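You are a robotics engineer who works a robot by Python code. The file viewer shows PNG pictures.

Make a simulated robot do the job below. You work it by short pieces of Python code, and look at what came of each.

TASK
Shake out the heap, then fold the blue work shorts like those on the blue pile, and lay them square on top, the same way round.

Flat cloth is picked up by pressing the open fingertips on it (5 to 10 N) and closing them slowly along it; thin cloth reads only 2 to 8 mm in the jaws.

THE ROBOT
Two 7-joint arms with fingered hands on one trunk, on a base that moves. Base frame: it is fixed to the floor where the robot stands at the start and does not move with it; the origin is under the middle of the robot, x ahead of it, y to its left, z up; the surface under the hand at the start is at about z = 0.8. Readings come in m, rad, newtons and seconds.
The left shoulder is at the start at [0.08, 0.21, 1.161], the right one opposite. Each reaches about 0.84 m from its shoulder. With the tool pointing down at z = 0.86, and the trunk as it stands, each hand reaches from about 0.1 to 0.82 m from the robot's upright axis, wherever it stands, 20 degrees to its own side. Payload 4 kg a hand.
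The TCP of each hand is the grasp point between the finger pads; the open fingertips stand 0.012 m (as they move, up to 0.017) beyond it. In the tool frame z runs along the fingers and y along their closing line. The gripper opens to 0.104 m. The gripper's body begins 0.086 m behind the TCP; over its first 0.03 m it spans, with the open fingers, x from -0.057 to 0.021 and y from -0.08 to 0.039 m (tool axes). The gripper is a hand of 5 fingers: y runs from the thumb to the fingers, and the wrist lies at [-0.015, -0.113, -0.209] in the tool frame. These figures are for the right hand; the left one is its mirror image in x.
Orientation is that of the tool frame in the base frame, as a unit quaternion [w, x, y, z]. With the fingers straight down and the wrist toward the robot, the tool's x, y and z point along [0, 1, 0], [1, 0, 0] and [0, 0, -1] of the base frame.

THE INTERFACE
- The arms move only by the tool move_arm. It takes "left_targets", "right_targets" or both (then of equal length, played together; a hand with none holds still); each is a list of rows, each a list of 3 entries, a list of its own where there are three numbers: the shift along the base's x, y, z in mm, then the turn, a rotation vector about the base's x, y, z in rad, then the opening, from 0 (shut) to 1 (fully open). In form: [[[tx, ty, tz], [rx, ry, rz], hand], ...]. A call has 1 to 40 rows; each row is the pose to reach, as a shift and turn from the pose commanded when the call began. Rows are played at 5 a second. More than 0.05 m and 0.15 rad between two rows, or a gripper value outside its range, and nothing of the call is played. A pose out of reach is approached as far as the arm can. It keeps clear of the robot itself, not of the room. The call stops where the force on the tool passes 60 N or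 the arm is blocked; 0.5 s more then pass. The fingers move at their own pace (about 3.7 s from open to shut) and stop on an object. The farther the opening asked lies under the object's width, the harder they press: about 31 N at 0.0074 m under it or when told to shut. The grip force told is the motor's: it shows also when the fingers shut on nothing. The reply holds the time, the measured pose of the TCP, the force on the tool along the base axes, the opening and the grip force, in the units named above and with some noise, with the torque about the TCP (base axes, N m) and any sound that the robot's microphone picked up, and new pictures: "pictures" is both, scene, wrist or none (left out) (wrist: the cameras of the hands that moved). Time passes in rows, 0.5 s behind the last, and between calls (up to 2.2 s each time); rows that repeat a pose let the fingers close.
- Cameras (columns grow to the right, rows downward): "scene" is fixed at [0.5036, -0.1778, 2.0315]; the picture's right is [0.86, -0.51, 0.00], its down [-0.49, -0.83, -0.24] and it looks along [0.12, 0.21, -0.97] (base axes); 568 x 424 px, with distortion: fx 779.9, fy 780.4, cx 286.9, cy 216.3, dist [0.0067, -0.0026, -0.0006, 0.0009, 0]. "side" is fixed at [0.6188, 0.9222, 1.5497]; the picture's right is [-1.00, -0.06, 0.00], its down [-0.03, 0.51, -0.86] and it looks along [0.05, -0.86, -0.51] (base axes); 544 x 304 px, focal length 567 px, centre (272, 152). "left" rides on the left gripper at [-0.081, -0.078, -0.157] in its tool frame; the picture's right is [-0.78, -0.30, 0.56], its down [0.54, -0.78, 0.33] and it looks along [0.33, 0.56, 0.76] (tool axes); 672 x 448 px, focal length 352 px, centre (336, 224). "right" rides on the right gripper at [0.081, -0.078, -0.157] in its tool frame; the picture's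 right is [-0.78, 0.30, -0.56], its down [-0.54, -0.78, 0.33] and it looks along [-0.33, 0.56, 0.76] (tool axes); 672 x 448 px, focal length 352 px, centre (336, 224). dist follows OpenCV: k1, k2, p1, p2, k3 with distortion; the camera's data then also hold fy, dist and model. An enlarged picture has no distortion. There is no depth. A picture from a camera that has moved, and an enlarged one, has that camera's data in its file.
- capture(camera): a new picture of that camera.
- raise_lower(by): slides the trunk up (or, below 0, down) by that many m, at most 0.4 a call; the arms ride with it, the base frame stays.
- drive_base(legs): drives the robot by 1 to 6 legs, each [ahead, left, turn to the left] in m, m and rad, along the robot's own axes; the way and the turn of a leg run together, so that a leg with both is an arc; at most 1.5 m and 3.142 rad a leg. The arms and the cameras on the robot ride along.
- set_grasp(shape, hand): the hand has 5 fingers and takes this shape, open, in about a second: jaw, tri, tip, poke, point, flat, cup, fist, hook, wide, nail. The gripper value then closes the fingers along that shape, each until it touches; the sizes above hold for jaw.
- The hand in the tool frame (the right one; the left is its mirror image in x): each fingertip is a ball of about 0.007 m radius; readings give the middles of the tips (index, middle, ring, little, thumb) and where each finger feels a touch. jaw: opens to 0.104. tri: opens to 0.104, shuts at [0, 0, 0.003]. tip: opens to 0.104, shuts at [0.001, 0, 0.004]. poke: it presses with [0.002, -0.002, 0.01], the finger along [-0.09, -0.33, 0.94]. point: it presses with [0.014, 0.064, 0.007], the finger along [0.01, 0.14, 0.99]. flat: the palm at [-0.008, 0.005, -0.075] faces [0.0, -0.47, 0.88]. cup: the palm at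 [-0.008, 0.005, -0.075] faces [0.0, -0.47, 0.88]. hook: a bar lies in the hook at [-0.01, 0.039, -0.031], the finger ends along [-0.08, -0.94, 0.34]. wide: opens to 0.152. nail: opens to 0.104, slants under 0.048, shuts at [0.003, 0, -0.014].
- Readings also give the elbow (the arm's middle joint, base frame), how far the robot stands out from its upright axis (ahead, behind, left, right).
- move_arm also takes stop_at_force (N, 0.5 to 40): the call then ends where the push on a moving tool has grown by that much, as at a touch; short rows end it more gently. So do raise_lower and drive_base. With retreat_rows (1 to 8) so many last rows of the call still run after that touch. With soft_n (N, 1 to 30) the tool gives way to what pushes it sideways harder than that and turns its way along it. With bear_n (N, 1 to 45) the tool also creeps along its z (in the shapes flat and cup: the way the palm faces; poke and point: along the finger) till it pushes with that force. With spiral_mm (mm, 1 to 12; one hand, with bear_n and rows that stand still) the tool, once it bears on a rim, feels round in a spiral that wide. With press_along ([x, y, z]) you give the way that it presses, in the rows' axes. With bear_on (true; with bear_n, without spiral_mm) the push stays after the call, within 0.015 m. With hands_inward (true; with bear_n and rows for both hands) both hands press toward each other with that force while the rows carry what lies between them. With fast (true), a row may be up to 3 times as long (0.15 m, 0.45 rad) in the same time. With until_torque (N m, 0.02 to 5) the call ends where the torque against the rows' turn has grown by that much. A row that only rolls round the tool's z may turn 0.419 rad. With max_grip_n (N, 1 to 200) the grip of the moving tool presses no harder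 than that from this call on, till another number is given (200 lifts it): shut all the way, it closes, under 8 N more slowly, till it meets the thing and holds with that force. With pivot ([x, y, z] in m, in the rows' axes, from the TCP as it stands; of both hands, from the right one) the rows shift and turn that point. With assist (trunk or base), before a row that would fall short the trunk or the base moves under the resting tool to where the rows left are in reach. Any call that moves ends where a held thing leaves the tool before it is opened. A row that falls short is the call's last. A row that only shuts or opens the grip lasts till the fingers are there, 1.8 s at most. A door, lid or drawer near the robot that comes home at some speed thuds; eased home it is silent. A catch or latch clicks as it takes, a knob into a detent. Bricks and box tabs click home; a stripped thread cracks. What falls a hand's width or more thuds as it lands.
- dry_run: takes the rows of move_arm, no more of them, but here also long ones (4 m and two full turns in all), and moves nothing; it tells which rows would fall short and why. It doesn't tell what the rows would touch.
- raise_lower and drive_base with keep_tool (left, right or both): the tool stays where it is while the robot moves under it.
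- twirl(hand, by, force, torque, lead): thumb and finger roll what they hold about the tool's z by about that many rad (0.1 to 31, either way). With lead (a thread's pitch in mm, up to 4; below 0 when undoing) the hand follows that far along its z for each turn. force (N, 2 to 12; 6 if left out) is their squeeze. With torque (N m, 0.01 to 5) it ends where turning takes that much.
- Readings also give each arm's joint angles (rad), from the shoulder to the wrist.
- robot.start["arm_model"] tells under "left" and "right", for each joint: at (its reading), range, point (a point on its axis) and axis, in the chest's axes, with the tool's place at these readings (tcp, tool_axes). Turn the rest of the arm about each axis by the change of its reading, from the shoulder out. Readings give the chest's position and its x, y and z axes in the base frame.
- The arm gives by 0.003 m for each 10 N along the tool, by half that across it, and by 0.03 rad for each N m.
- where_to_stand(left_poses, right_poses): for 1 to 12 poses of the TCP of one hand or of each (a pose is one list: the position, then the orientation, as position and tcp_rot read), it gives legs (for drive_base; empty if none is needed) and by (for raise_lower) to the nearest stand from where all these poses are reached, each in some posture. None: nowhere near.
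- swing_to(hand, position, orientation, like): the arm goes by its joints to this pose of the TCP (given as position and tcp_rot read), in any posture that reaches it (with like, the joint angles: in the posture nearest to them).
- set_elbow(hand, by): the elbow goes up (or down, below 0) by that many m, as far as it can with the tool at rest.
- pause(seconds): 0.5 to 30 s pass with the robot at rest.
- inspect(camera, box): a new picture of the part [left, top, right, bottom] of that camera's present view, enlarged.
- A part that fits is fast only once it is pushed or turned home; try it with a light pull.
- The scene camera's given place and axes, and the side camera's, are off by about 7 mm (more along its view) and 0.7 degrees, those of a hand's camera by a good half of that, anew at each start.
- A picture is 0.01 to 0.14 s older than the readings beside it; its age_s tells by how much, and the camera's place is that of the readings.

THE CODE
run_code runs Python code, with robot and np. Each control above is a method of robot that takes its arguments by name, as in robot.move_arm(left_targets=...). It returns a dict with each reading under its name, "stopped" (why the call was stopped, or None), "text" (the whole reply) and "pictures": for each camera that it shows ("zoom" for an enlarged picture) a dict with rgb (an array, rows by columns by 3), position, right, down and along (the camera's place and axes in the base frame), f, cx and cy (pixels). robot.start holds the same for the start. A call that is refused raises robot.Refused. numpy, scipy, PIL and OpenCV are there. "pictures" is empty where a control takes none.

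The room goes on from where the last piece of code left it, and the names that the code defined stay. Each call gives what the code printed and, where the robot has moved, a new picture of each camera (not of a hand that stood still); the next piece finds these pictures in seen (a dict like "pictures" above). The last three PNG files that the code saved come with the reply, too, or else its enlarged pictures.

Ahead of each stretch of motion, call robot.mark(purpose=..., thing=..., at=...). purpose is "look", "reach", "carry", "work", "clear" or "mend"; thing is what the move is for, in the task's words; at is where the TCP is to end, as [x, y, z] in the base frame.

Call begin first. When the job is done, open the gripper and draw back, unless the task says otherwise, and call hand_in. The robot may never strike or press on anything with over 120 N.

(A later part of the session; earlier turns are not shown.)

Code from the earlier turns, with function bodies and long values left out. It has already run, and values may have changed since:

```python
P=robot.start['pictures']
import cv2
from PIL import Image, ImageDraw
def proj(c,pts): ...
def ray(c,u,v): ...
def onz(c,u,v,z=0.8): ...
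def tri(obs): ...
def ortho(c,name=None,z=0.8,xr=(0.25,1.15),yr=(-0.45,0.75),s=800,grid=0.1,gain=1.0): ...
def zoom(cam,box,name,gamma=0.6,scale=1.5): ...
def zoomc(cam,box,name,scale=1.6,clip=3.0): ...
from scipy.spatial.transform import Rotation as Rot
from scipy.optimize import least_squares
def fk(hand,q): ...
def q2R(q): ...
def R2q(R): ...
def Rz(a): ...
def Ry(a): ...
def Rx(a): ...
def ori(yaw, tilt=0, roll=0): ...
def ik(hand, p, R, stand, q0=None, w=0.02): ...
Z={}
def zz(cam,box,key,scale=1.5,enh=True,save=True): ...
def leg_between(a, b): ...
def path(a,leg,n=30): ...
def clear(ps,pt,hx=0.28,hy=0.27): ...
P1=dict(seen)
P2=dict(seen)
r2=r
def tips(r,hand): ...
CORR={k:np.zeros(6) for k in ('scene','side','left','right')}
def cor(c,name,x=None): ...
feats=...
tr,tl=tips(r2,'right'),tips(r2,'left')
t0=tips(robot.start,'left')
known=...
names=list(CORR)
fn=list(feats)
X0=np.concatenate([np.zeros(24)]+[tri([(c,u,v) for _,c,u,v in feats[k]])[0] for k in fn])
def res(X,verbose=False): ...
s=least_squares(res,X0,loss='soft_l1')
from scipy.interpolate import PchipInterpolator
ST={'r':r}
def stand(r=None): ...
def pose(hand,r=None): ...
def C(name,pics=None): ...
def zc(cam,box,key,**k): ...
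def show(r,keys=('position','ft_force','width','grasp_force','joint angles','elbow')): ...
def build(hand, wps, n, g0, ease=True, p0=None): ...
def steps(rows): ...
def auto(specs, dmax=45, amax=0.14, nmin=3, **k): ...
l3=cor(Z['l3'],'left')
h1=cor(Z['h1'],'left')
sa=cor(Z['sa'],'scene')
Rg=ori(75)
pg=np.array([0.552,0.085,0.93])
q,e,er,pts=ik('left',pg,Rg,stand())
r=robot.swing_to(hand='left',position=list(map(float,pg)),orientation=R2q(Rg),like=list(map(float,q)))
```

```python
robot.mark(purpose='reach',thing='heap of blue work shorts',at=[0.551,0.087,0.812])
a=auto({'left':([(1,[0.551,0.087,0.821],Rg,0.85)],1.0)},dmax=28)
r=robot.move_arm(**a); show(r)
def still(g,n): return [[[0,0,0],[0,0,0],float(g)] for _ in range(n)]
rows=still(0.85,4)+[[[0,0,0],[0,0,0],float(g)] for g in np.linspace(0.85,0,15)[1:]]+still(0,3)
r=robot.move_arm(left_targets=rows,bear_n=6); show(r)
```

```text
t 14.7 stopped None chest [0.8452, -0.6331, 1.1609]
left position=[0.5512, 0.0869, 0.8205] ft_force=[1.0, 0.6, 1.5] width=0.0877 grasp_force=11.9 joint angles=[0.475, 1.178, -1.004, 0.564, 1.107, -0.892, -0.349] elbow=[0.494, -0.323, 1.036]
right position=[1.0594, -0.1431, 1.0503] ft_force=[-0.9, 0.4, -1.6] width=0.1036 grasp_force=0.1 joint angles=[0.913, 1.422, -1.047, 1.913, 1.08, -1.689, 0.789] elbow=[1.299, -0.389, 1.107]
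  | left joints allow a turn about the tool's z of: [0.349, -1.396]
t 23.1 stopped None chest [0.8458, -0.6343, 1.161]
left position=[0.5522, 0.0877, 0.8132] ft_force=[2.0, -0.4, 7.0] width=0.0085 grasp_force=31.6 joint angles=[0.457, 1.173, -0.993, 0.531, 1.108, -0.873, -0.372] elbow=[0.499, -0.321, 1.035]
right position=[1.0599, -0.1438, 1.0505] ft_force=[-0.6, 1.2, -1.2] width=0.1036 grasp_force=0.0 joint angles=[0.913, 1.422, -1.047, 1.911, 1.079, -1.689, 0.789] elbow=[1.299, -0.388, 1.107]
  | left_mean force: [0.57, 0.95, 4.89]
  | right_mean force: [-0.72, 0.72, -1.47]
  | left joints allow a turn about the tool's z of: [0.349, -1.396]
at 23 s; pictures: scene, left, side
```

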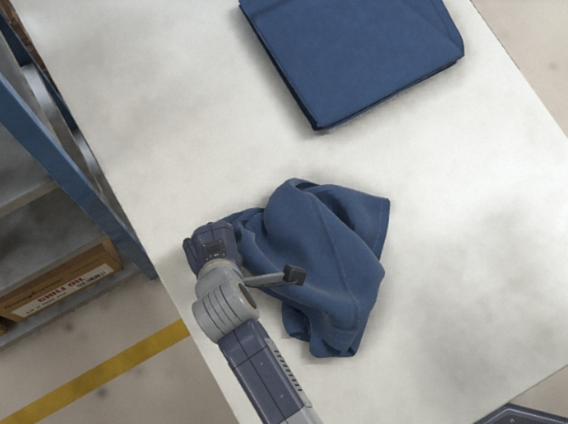

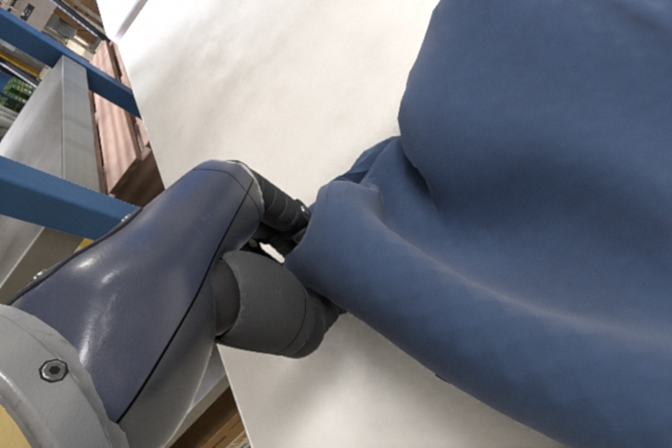

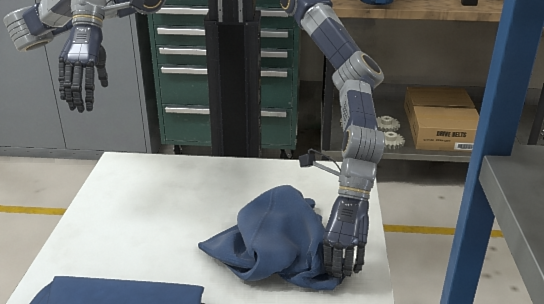

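```python
robot.mark(purpose='work',thing='lift the heap to shake it out',at=[0.72,-0.06,1.49])
a=auto({'left':([(0.25,[0.575,0.07,0.93],ori(75,3),0),(1,[0.72,-0.06,1.27],ori(70,40),0)],0)},dmax=35)
d=robot.dry_run(**a); print(d['text'])
r=robot.move_arm(**a); show(r)
```

```text
every row is in reach
left fingertips at the last pose, as now bent (base frame): [[0.725, -0.049, 1.272], [0.712, -0.047, 1.271], [0.695, -0.046, 1.271], [0.678, -0.046, 1.281], [0.719, -0.061, 1.267]]
t 28.1 stopped None chest [0.8453, -0.6333, 1.1617]
left position=[0.7186, -0.0599, 1.2661] ft_force=[0.0, 1.7, -4.5] width=0.0081 grasp_force=31.3 joint angles=[0.677, 1.534, -0.721, 1.766, 0.923, -1.283, 0.52] elbow=[0.437, -0.333, 1.136]
right position=[1.0595, -0.143, 1.0502] ft_force=[-1.9, 0.5, -0.4] width=0.1036 grasp_force=0.1 joint angles=[0.913, 1.421, -1.049, 1.913, 1.077, -1.688, 0.789] elbow=[1.299, -0.3889, 1.107]
  | left joints allow a turn about the tool's z of: [2.094, -1.396]
at 28 s; pictures: scene, left, side
```

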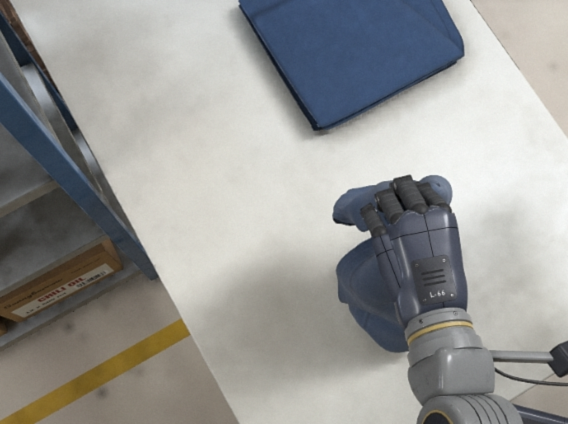

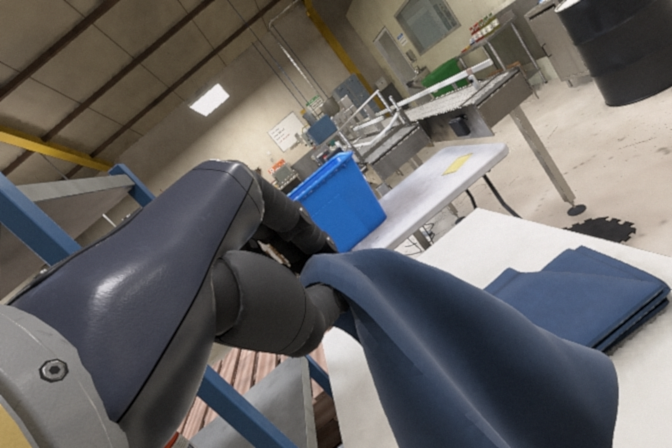

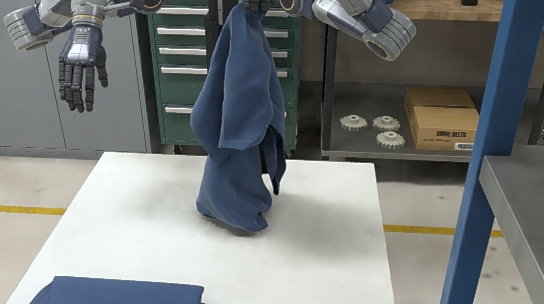

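```python
zc('side',[140,0,360,240],'d4',scale=3)
zc('scene',[300,160,480,370],'s4',scale=2)
c=robot.capture(camera='right')['pictures']['right']; Image.fromarray(c['rgb']).save('r.png')
```

```text
at 31 s; pictures: d4.png, s4.png, r.png
```

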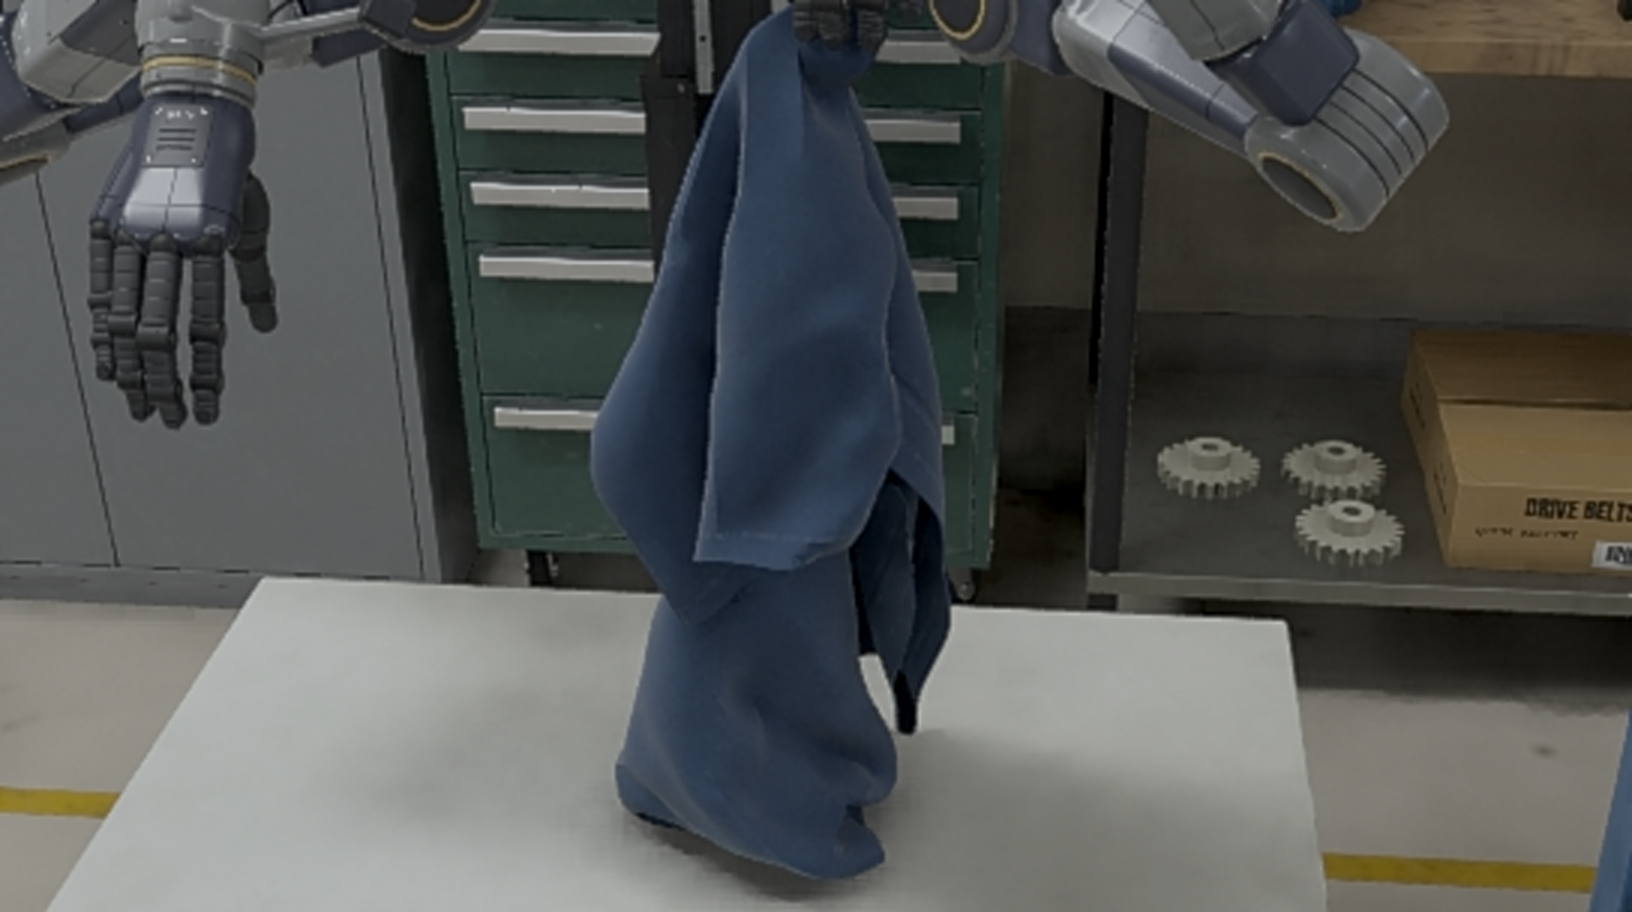

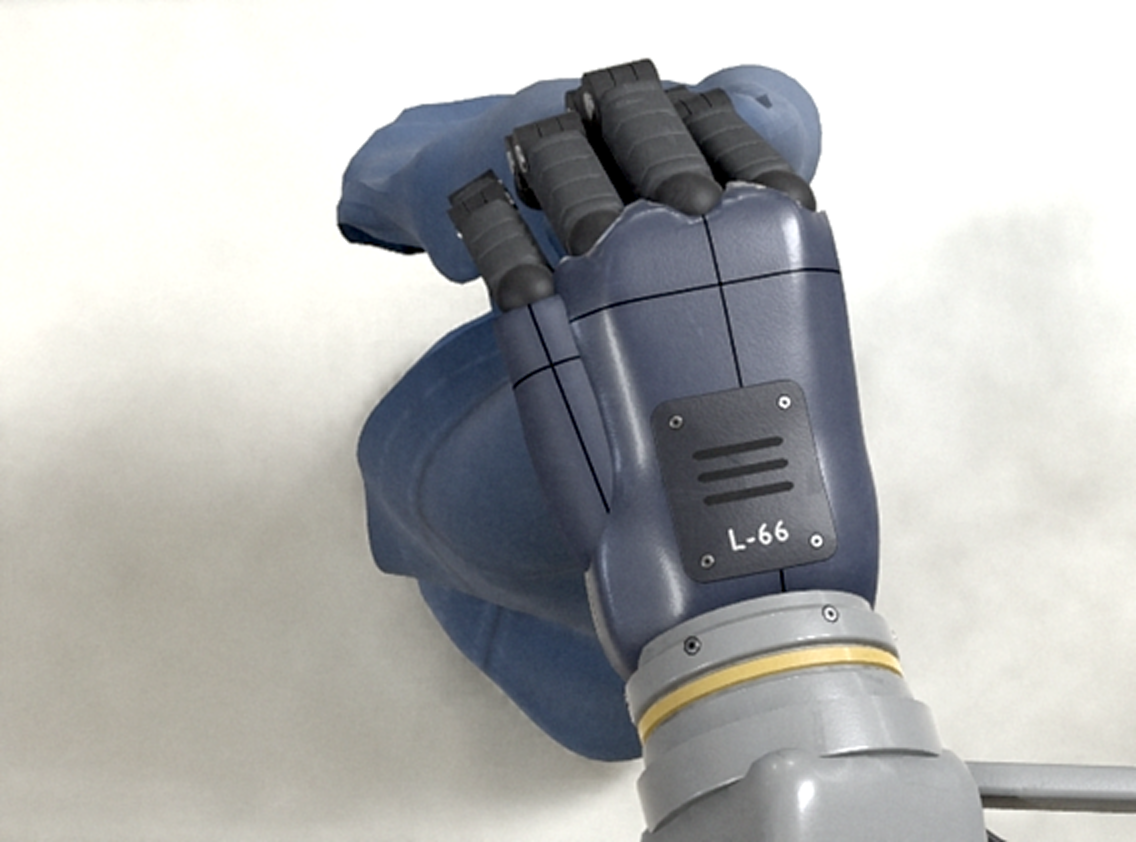

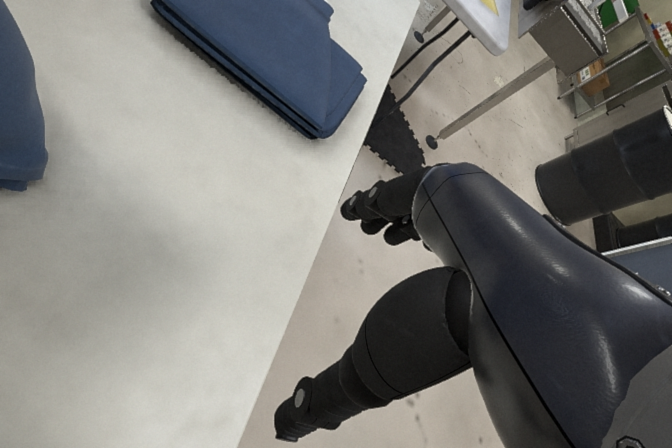

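```python
r=robot.raise_lower(by=0.2); show(r)
zc('side',[140,0,360,240],'d4',scale=3)
zc('scene',[300,200,540,424],'s4',scale=2)
c=robot.capture(camera='right')['pictures']['right']; Image.fromarray(c['rgb']).save('r.png')
```

```text
t 35.5 stopped None chest [0.8453, -0.6324, 1.3614]
left position=[0.7185, -0.0598, 1.4645] ft_force=[-0.9, 1.3, -4.5] width=0.0078 grasp_force=30.7 joint angles=[0.684, 1.536, -0.728, 1.772, 0.927, -1.278, 0.525] elbow=[0.435, -0.335, 1.336]
right position=[1.0596, -0.1425, 1.2493] ft_force=[-2.3, -0.5, -1.6] width=0.1036 grasp_force=0.1 joint angles=[0.915, 1.421, -1.051, 1.915, 1.079, -1.686, 0.791] elbow=[1.299, -0.389, 1.307]
at 37 s; pictures: scene, right, left, side, d4.png, s4.png, r.png
```

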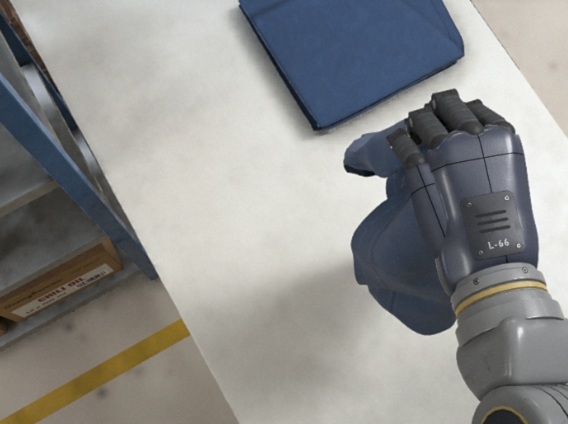

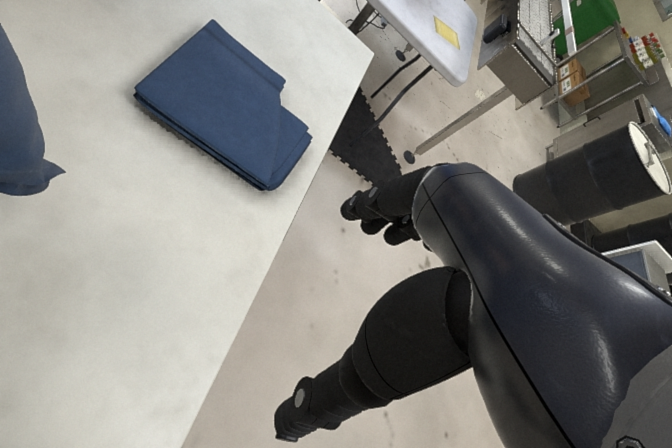

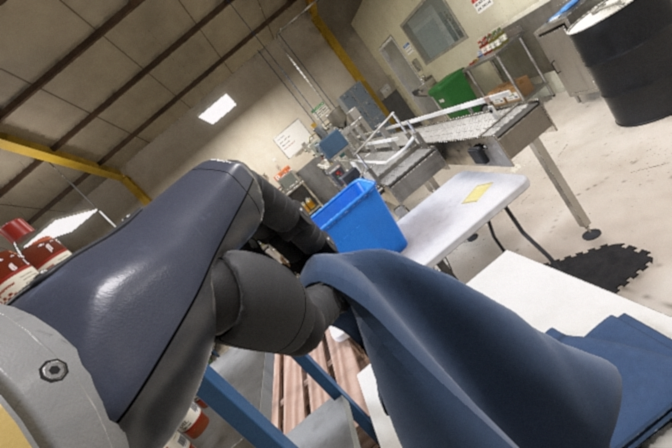

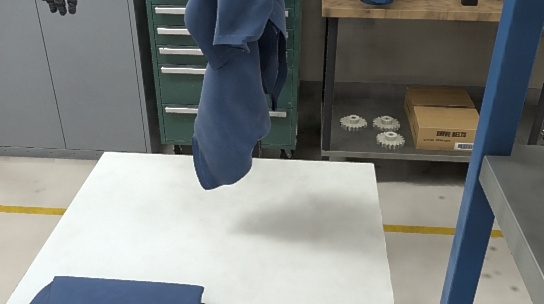

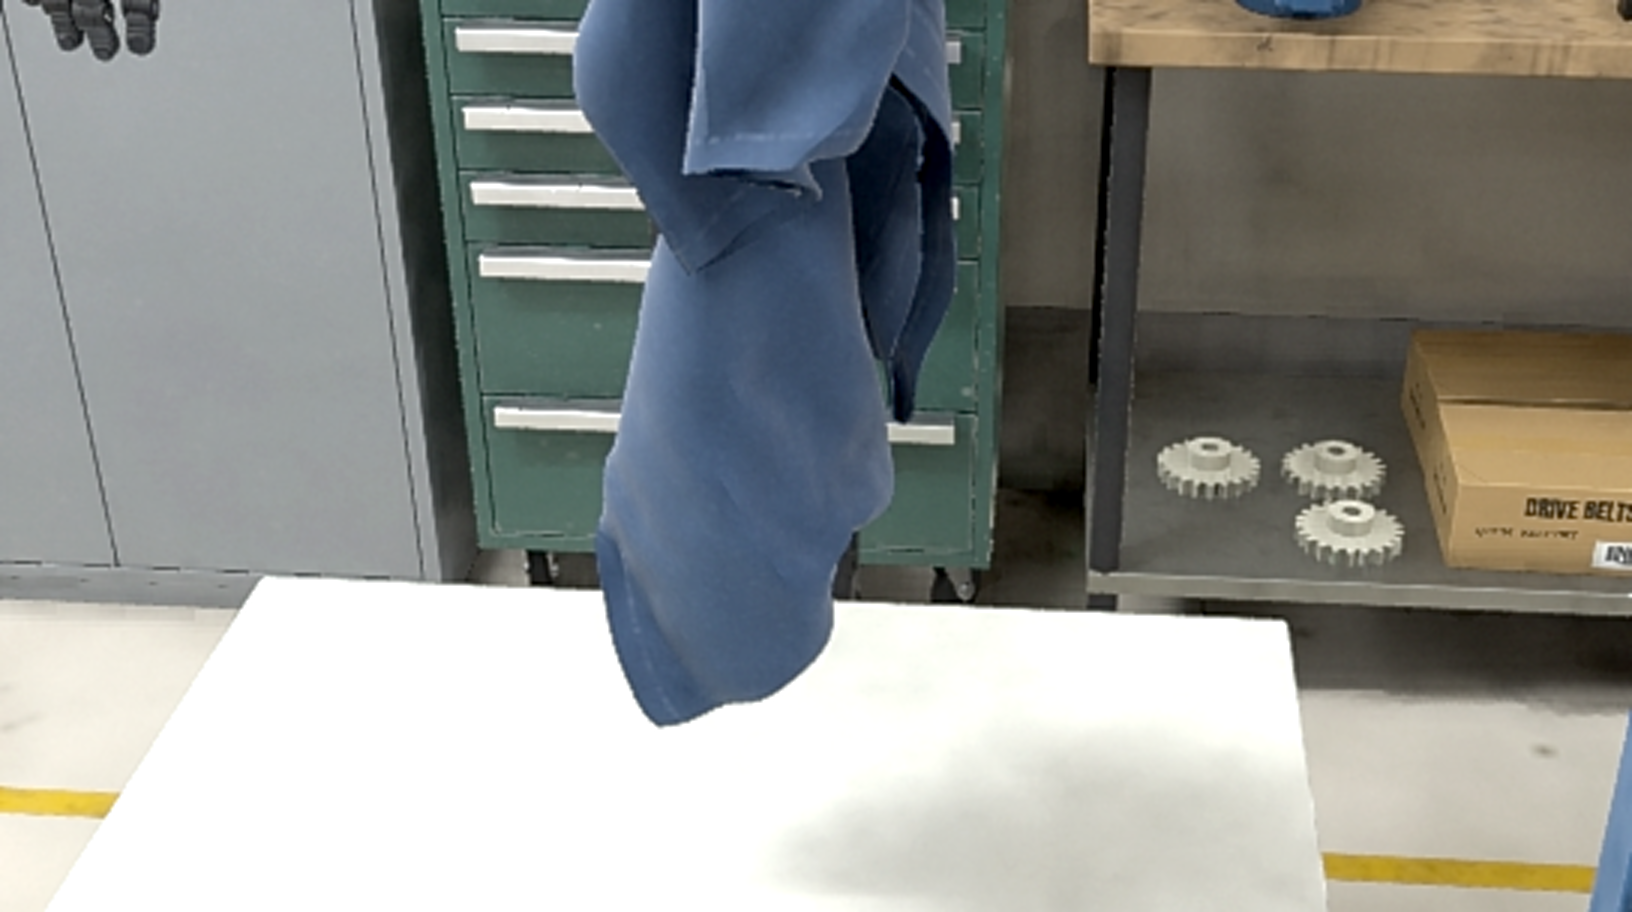

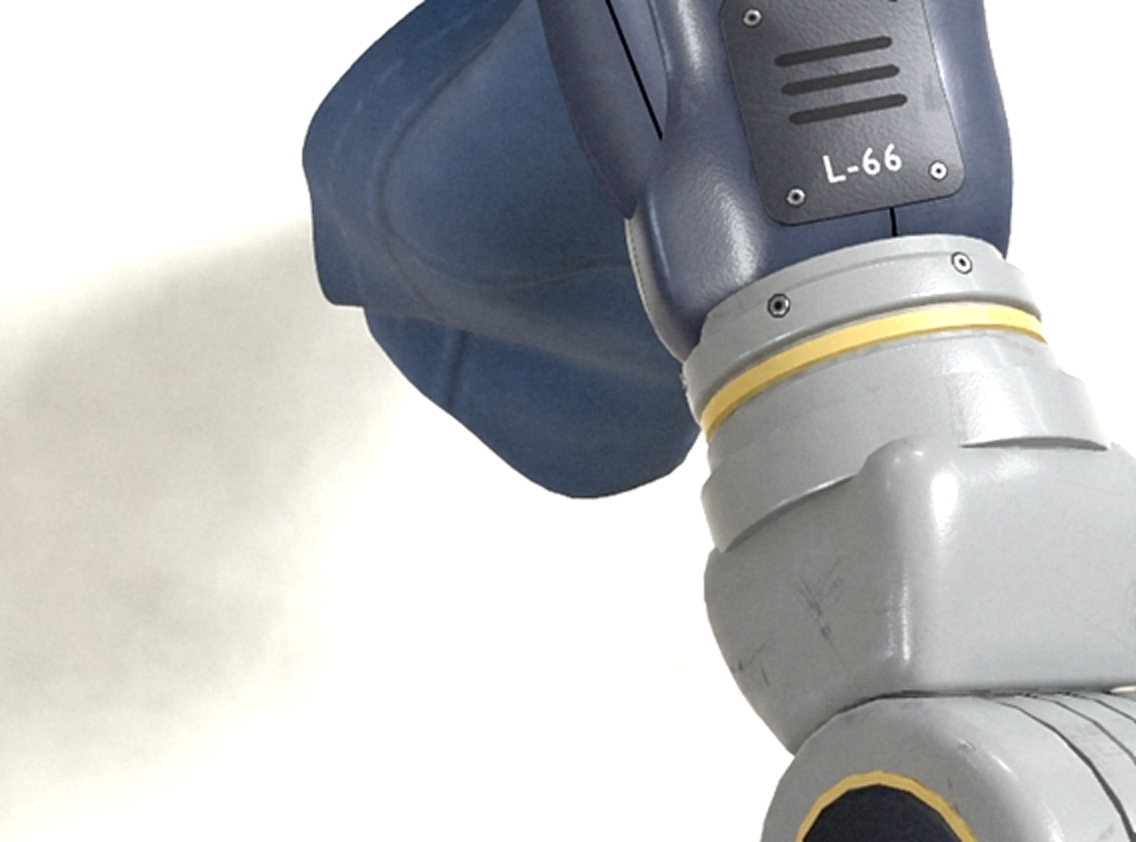

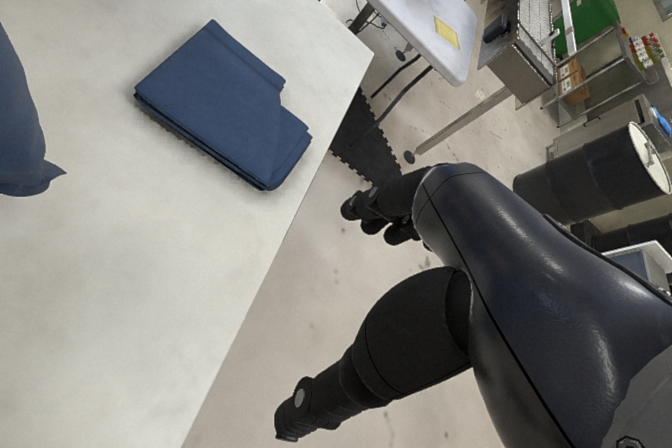

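```python
c=zc('side',[235,10,315,120],'d5',scale=3,enh=False,save=False)
im=np.clip((c['raw']/110.)**0.7,0,1)*255; im=cv2.resize(im.astype(np.uint8),None,fx=3,fy=3,interpolation=cv2.INTER_CUBIC); Image.fromarray(im).save('d5.png')
zc('right',[120,10,330,200],'p2',scale=2)
ortho(Z['p2'],'o2.png',z=0.845,xr=(0.72,1.15),yr=(0.12,0.54),s=2000,grid=0.05)
PILE=Z['p2']
```

```text
at 40 s; pictures: d5.png, p2.png, o2.png
```

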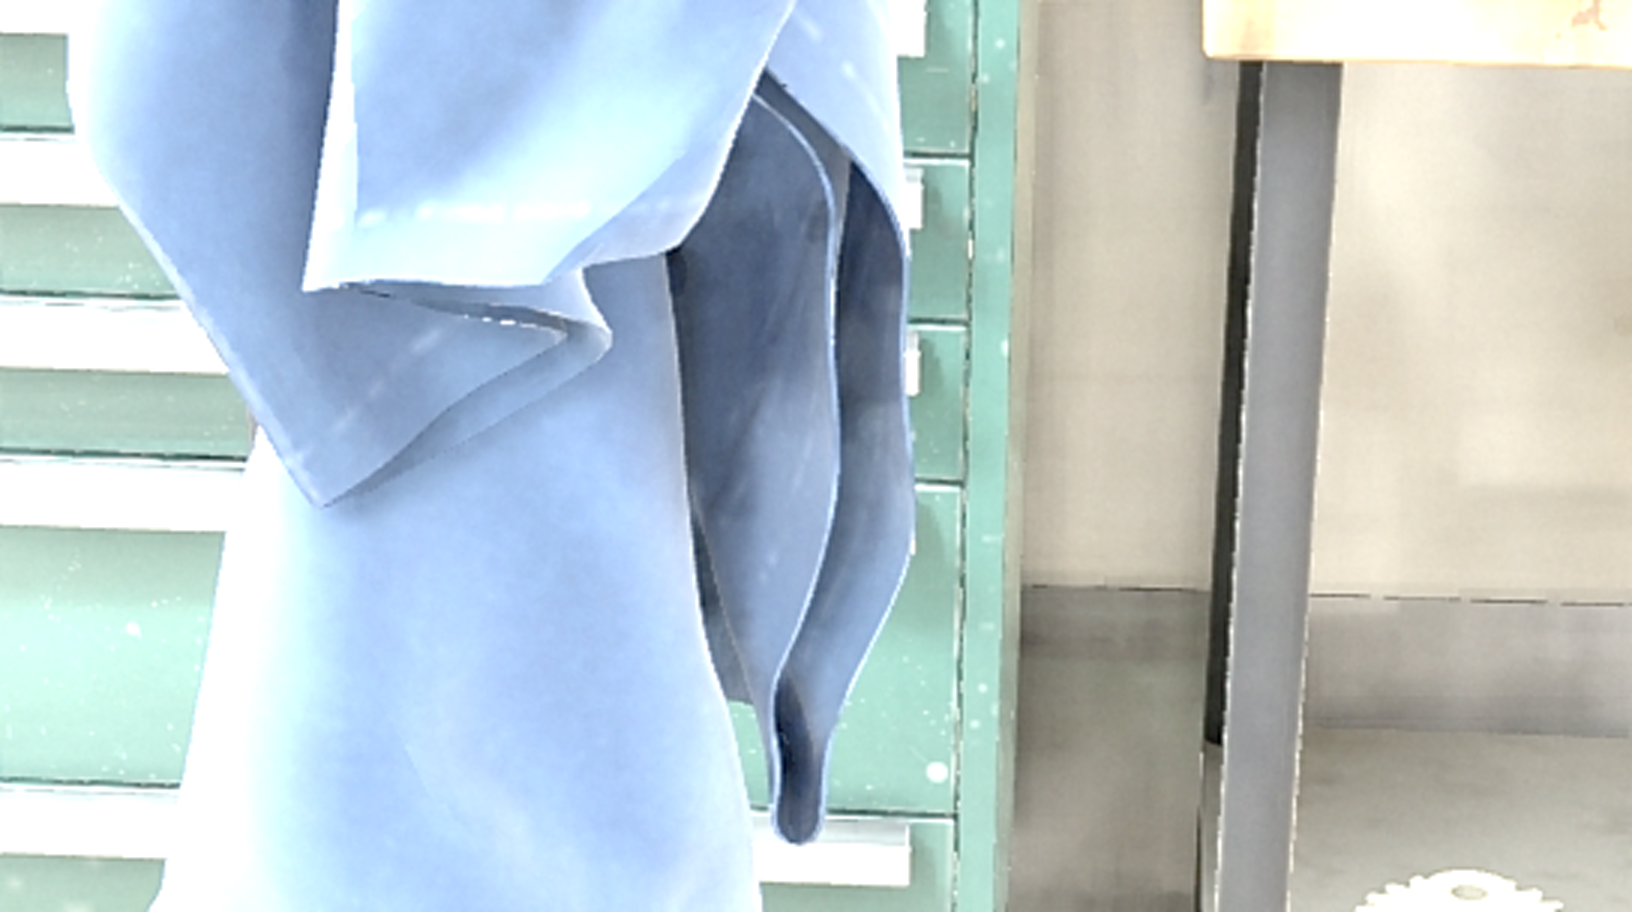

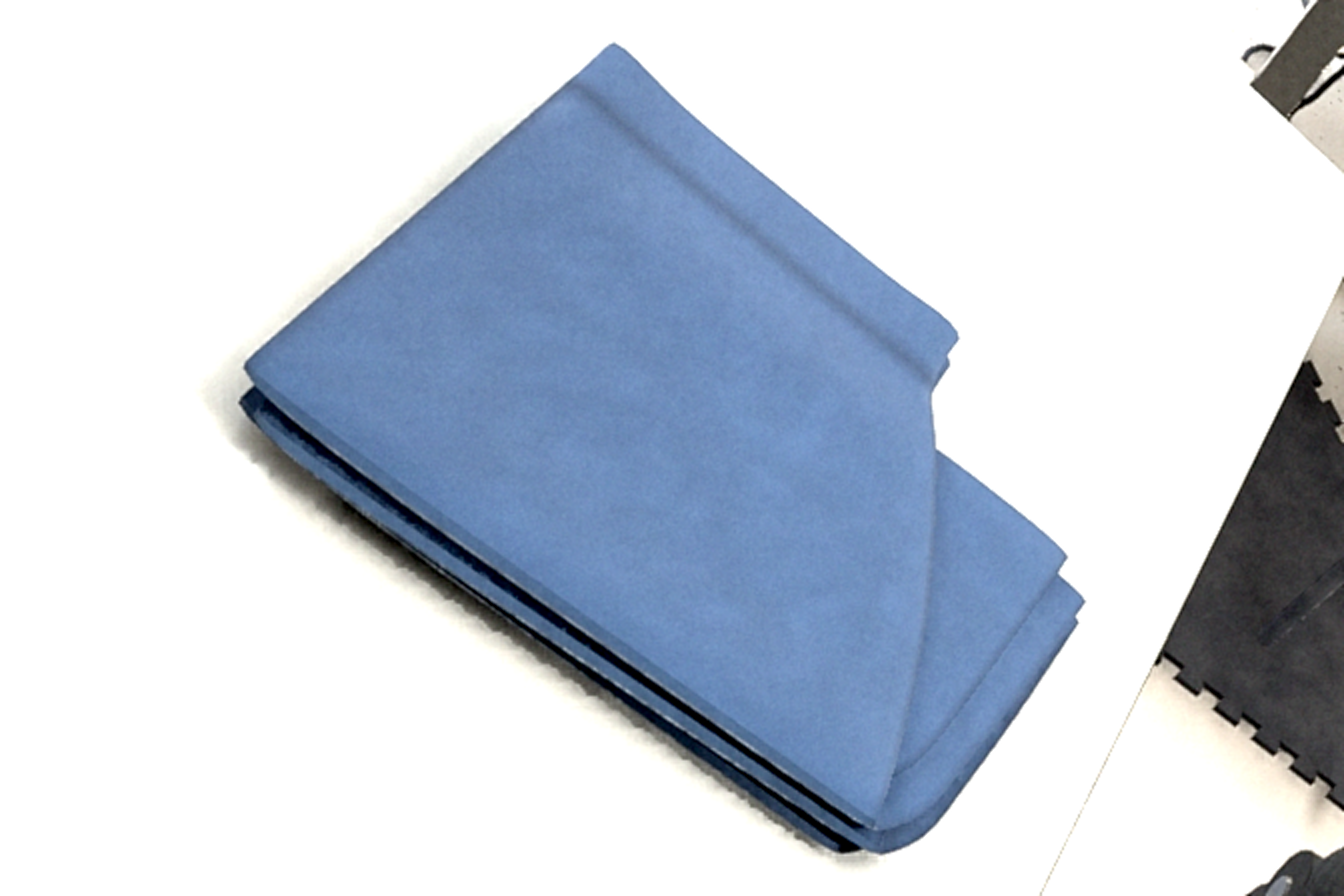

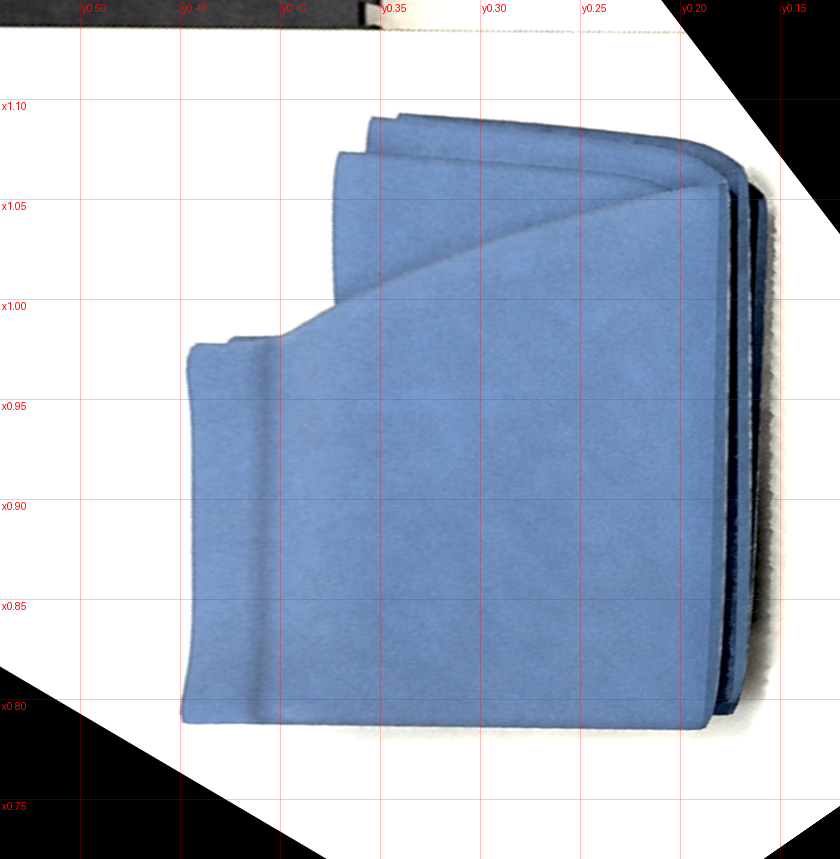

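```python
c=zc('scene',[340,200,470,345],'s5',scale=2.2)
o,d=ray(Z['d5'],800,842)
I=Image.open('s5.png'); Dr=ImageDraw.Draw(I)
for y in np.arange(-0.26,0.02,0.02):
    p=o+d*(y-o[1])/d[1]; u,v=proj(Z['s5'],p); Dr.ellipse([u-4,v-4,u+4,v+4],fill='red'); Dr.text((u+6,v-6),'%.2f %.2f %.2f'%tuple(p),fill='red')
o,d=ray(Z['d5'],908,400)
for y in np.arange(-0.26,0.02,0.02):
    p=o+d*(y-o[1])/d[1]; u,v=proj(Z['s5'],p); Dr.ellipse([u-4,v-4,u+4,v+4],fill='yellow'); Dr.text((u+6,v-6),'%.2f %.2f %.2f'%tuple(p),fill='yellow')
I.save('s5.png')
```

```text
at 42 s; pictures: s5.png
```

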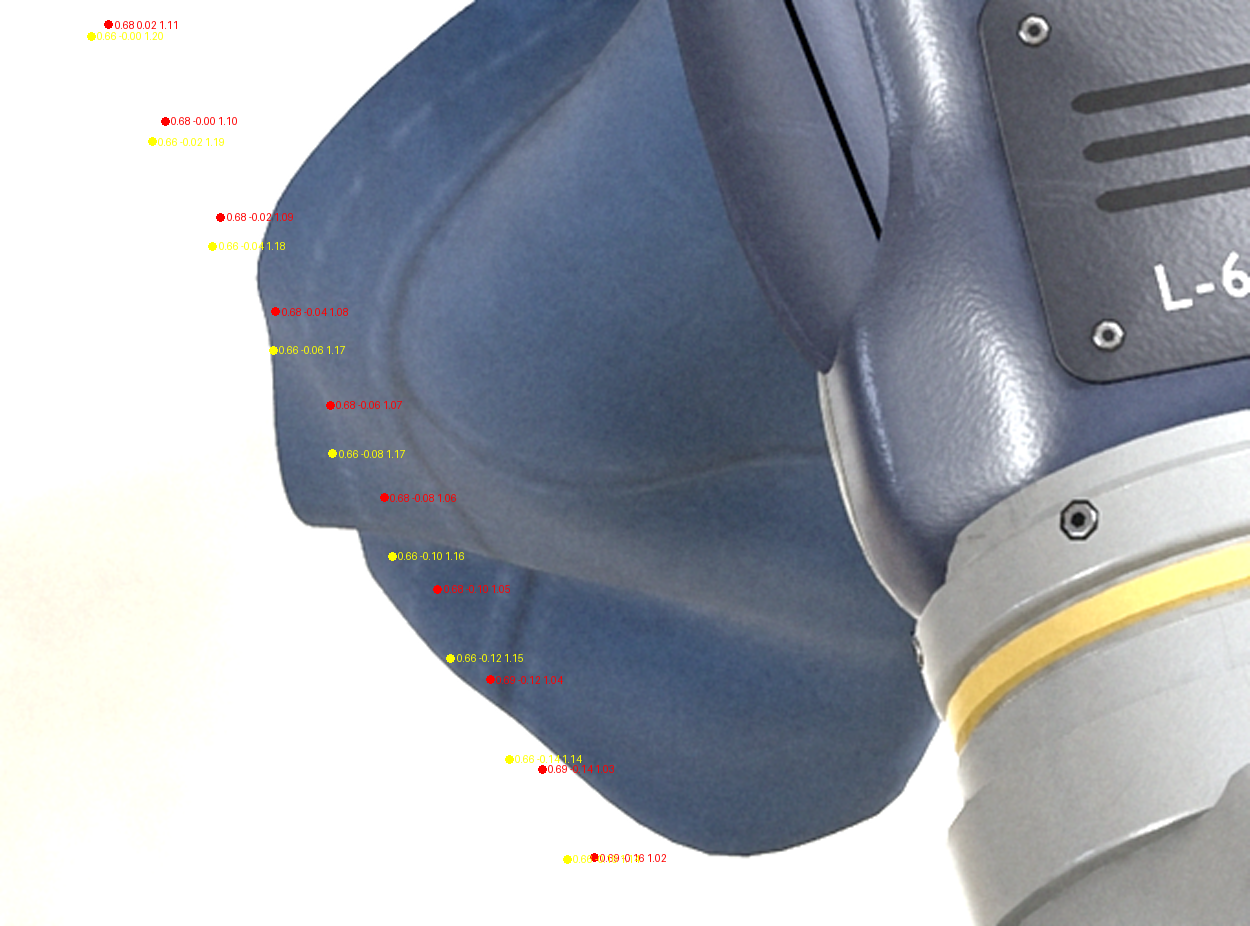

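```python
def chk(hand,wps,st=None,q0=None):
    st=st or stand(); q=np.array(ST['r'][hand+'_joint angles']) if q0 is None else q0
    for w in wps:
        q,e,er,pts=ik(hand,w[1],w[2],st,q0=q); print(hand,np.array(w[1]),'q',q,'err %.3f %.3f'%(e,er),'elbow',pts[3],'wrist',pts[5])
    return q
wl=[(1,[0.78,-0.14,1.465],ori(-20,40),0)]
wr=[(1,[0.96,-0.09,1.08],ori(95,0,85),0.6)]
chk('left',wl);chk('right',wr)
a=auto({'left':(wl,0),'right':(wr,1.0)},amax=0.11)
print(len(a['left_targets']),robot.dry_run(**a)['text'])
```

```text
left [ 0.78  -0.14   1.465] q [ 0.197  1.563 -0.229  0.748  1.927 -1.977 -0.881] err 0.000 0.000 elbow [ 0.57  -0.263  1.34 ] wrist [ 0.577 -0.05   1.552]
right [ 0.96 -0.09  1.08] q [ 0.786  0.436 -0.714  1.161  1.805 -1.144 -0.093] err 0.000 0.000 elbow [ 1.143 -0.483  1.084] wrist [ 1.179 -0.185  1.083]
18 every row is in reach
left fingertips at the last pose, as now bent (base frame): [[0.792, -0.147, 1.473], [0.793, -0.134, 1.471], [0.794, -0.117, 1.471], [0.794, -0.1, 1.482], [0.779, -0.141, 1.467]]
right fingertips at the last pose, as now bent (base frame): [[0.951, -0.034, 1.087], [0.952, -0.033, 1.07], [0.957, -0.033, 1.054], [0.977, -0.033, 1.041], [0.962, -0.151, 1.082]]
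at 44 s; pictures: scene, side
```

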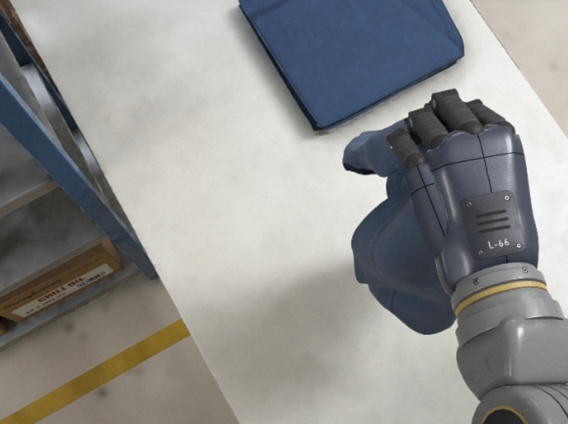

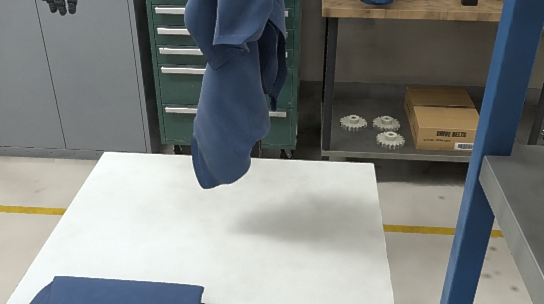

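```python
wl=[(1,[0.82,-0.17,1.462],ori(-20,40),0)]
wr=[(1,[0.97,-0.115,1.07],ori(95,0,85),0.6)]
chk('left',wl);chk('right',wr)
a=auto({'left':(wl,0),'right':(wr,1.0)},amax=0.11)
robot.mark(purpose='reach',thing='waist corner of the blue work shorts',at=[0.79,-0.125,1.07])
r=robot.move_arm(**a); show(r)
```

```text
left [ 0.82  -0.17   1.462] q [ 0.135  1.469 -0.207  0.97   1.9   -1.893 -0.749] err 0.000 0.000 elbow [ 0.589 -0.263  1.312] wrist [ 0.617 -0.08   1.549]
right [ 0.97  -0.115  1.07 ] q [ 0.897  0.368 -0.758  1.216  1.776 -1.198 -0.107] err 0.000 0.000 elbow [ 1.137 -0.506  1.077] wrist [ 1.189 -0.21   1.073]
t 48.6 stopped None chest [0.8455, -0.6326, 1.36]
left position=[0.8199, -0.1701, 1.4635] ft_force=[0.3, 2.0, -2.7] width=0.0078 grasp_force=30.7 joint angles=[0.257, 1.515, -0.449, 0.977, 2.135, -1.778, -0.796] elbow=[0.55, -0.271, 1.325]
right position=[0.9695, -0.1171, 1.0721] ft_force=[2.2, -1.6, -2.6] width=0.0629 grasp_force=0.1 joint angles=[1.019, 0.394, -0.939, 1.257, 1.843, -1.14, -0.098] elbow=[1.152, -0.515, 1.079]
  | left joints allow a turn about the tool's z of: [0.349, -1.745]
  | right joints allow a turn about the tool's z of: [2.443, -1.222]
at 49 s; pictures: scene, right, left, side
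```

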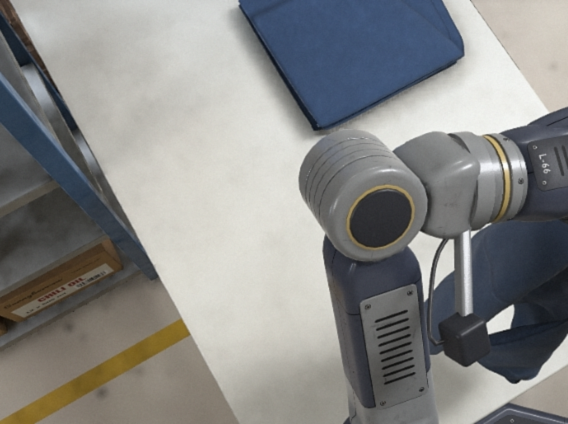

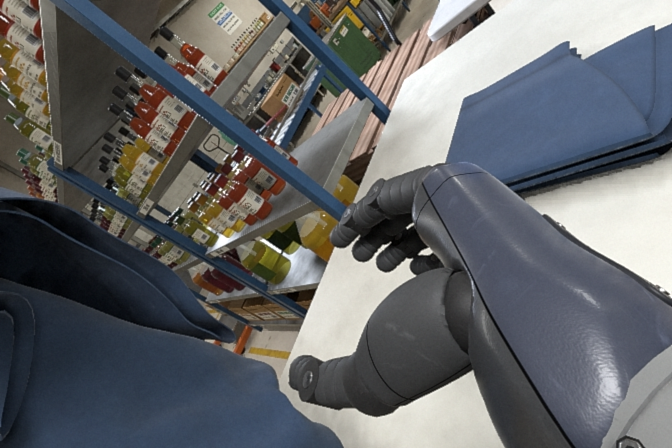

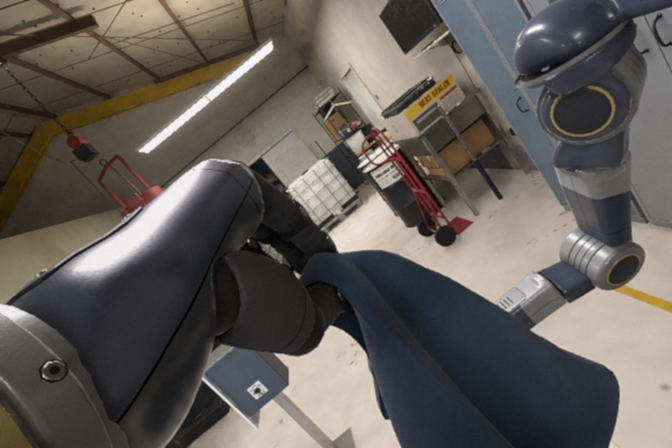

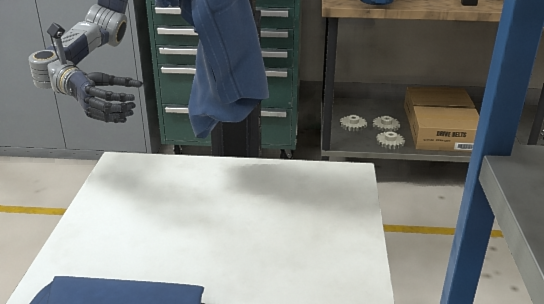

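```python
def zb(cam,box,key,scale=2,top=130.,gam=0.75):
    c=zc(cam,box,key,scale=scale,enh=False,save=False)
    im=np.clip((c['raw']/top)**gam,0,1)*255; im=cv2.resize(im.astype(np.uint8),None,fx=scale,fy=scale,interpolation=cv2.INTER_CUBIC); Image.fromarray(im).save(key+'.png'); c['rgb']=im; return c
zb('side',[150,0,310,150],'d6',scale=3,top=170)
zb('right',[0,180,360,448],'r6',scale=2,top=140)
```

```text
at 50 s; pictures: d6.png, r6.png
```

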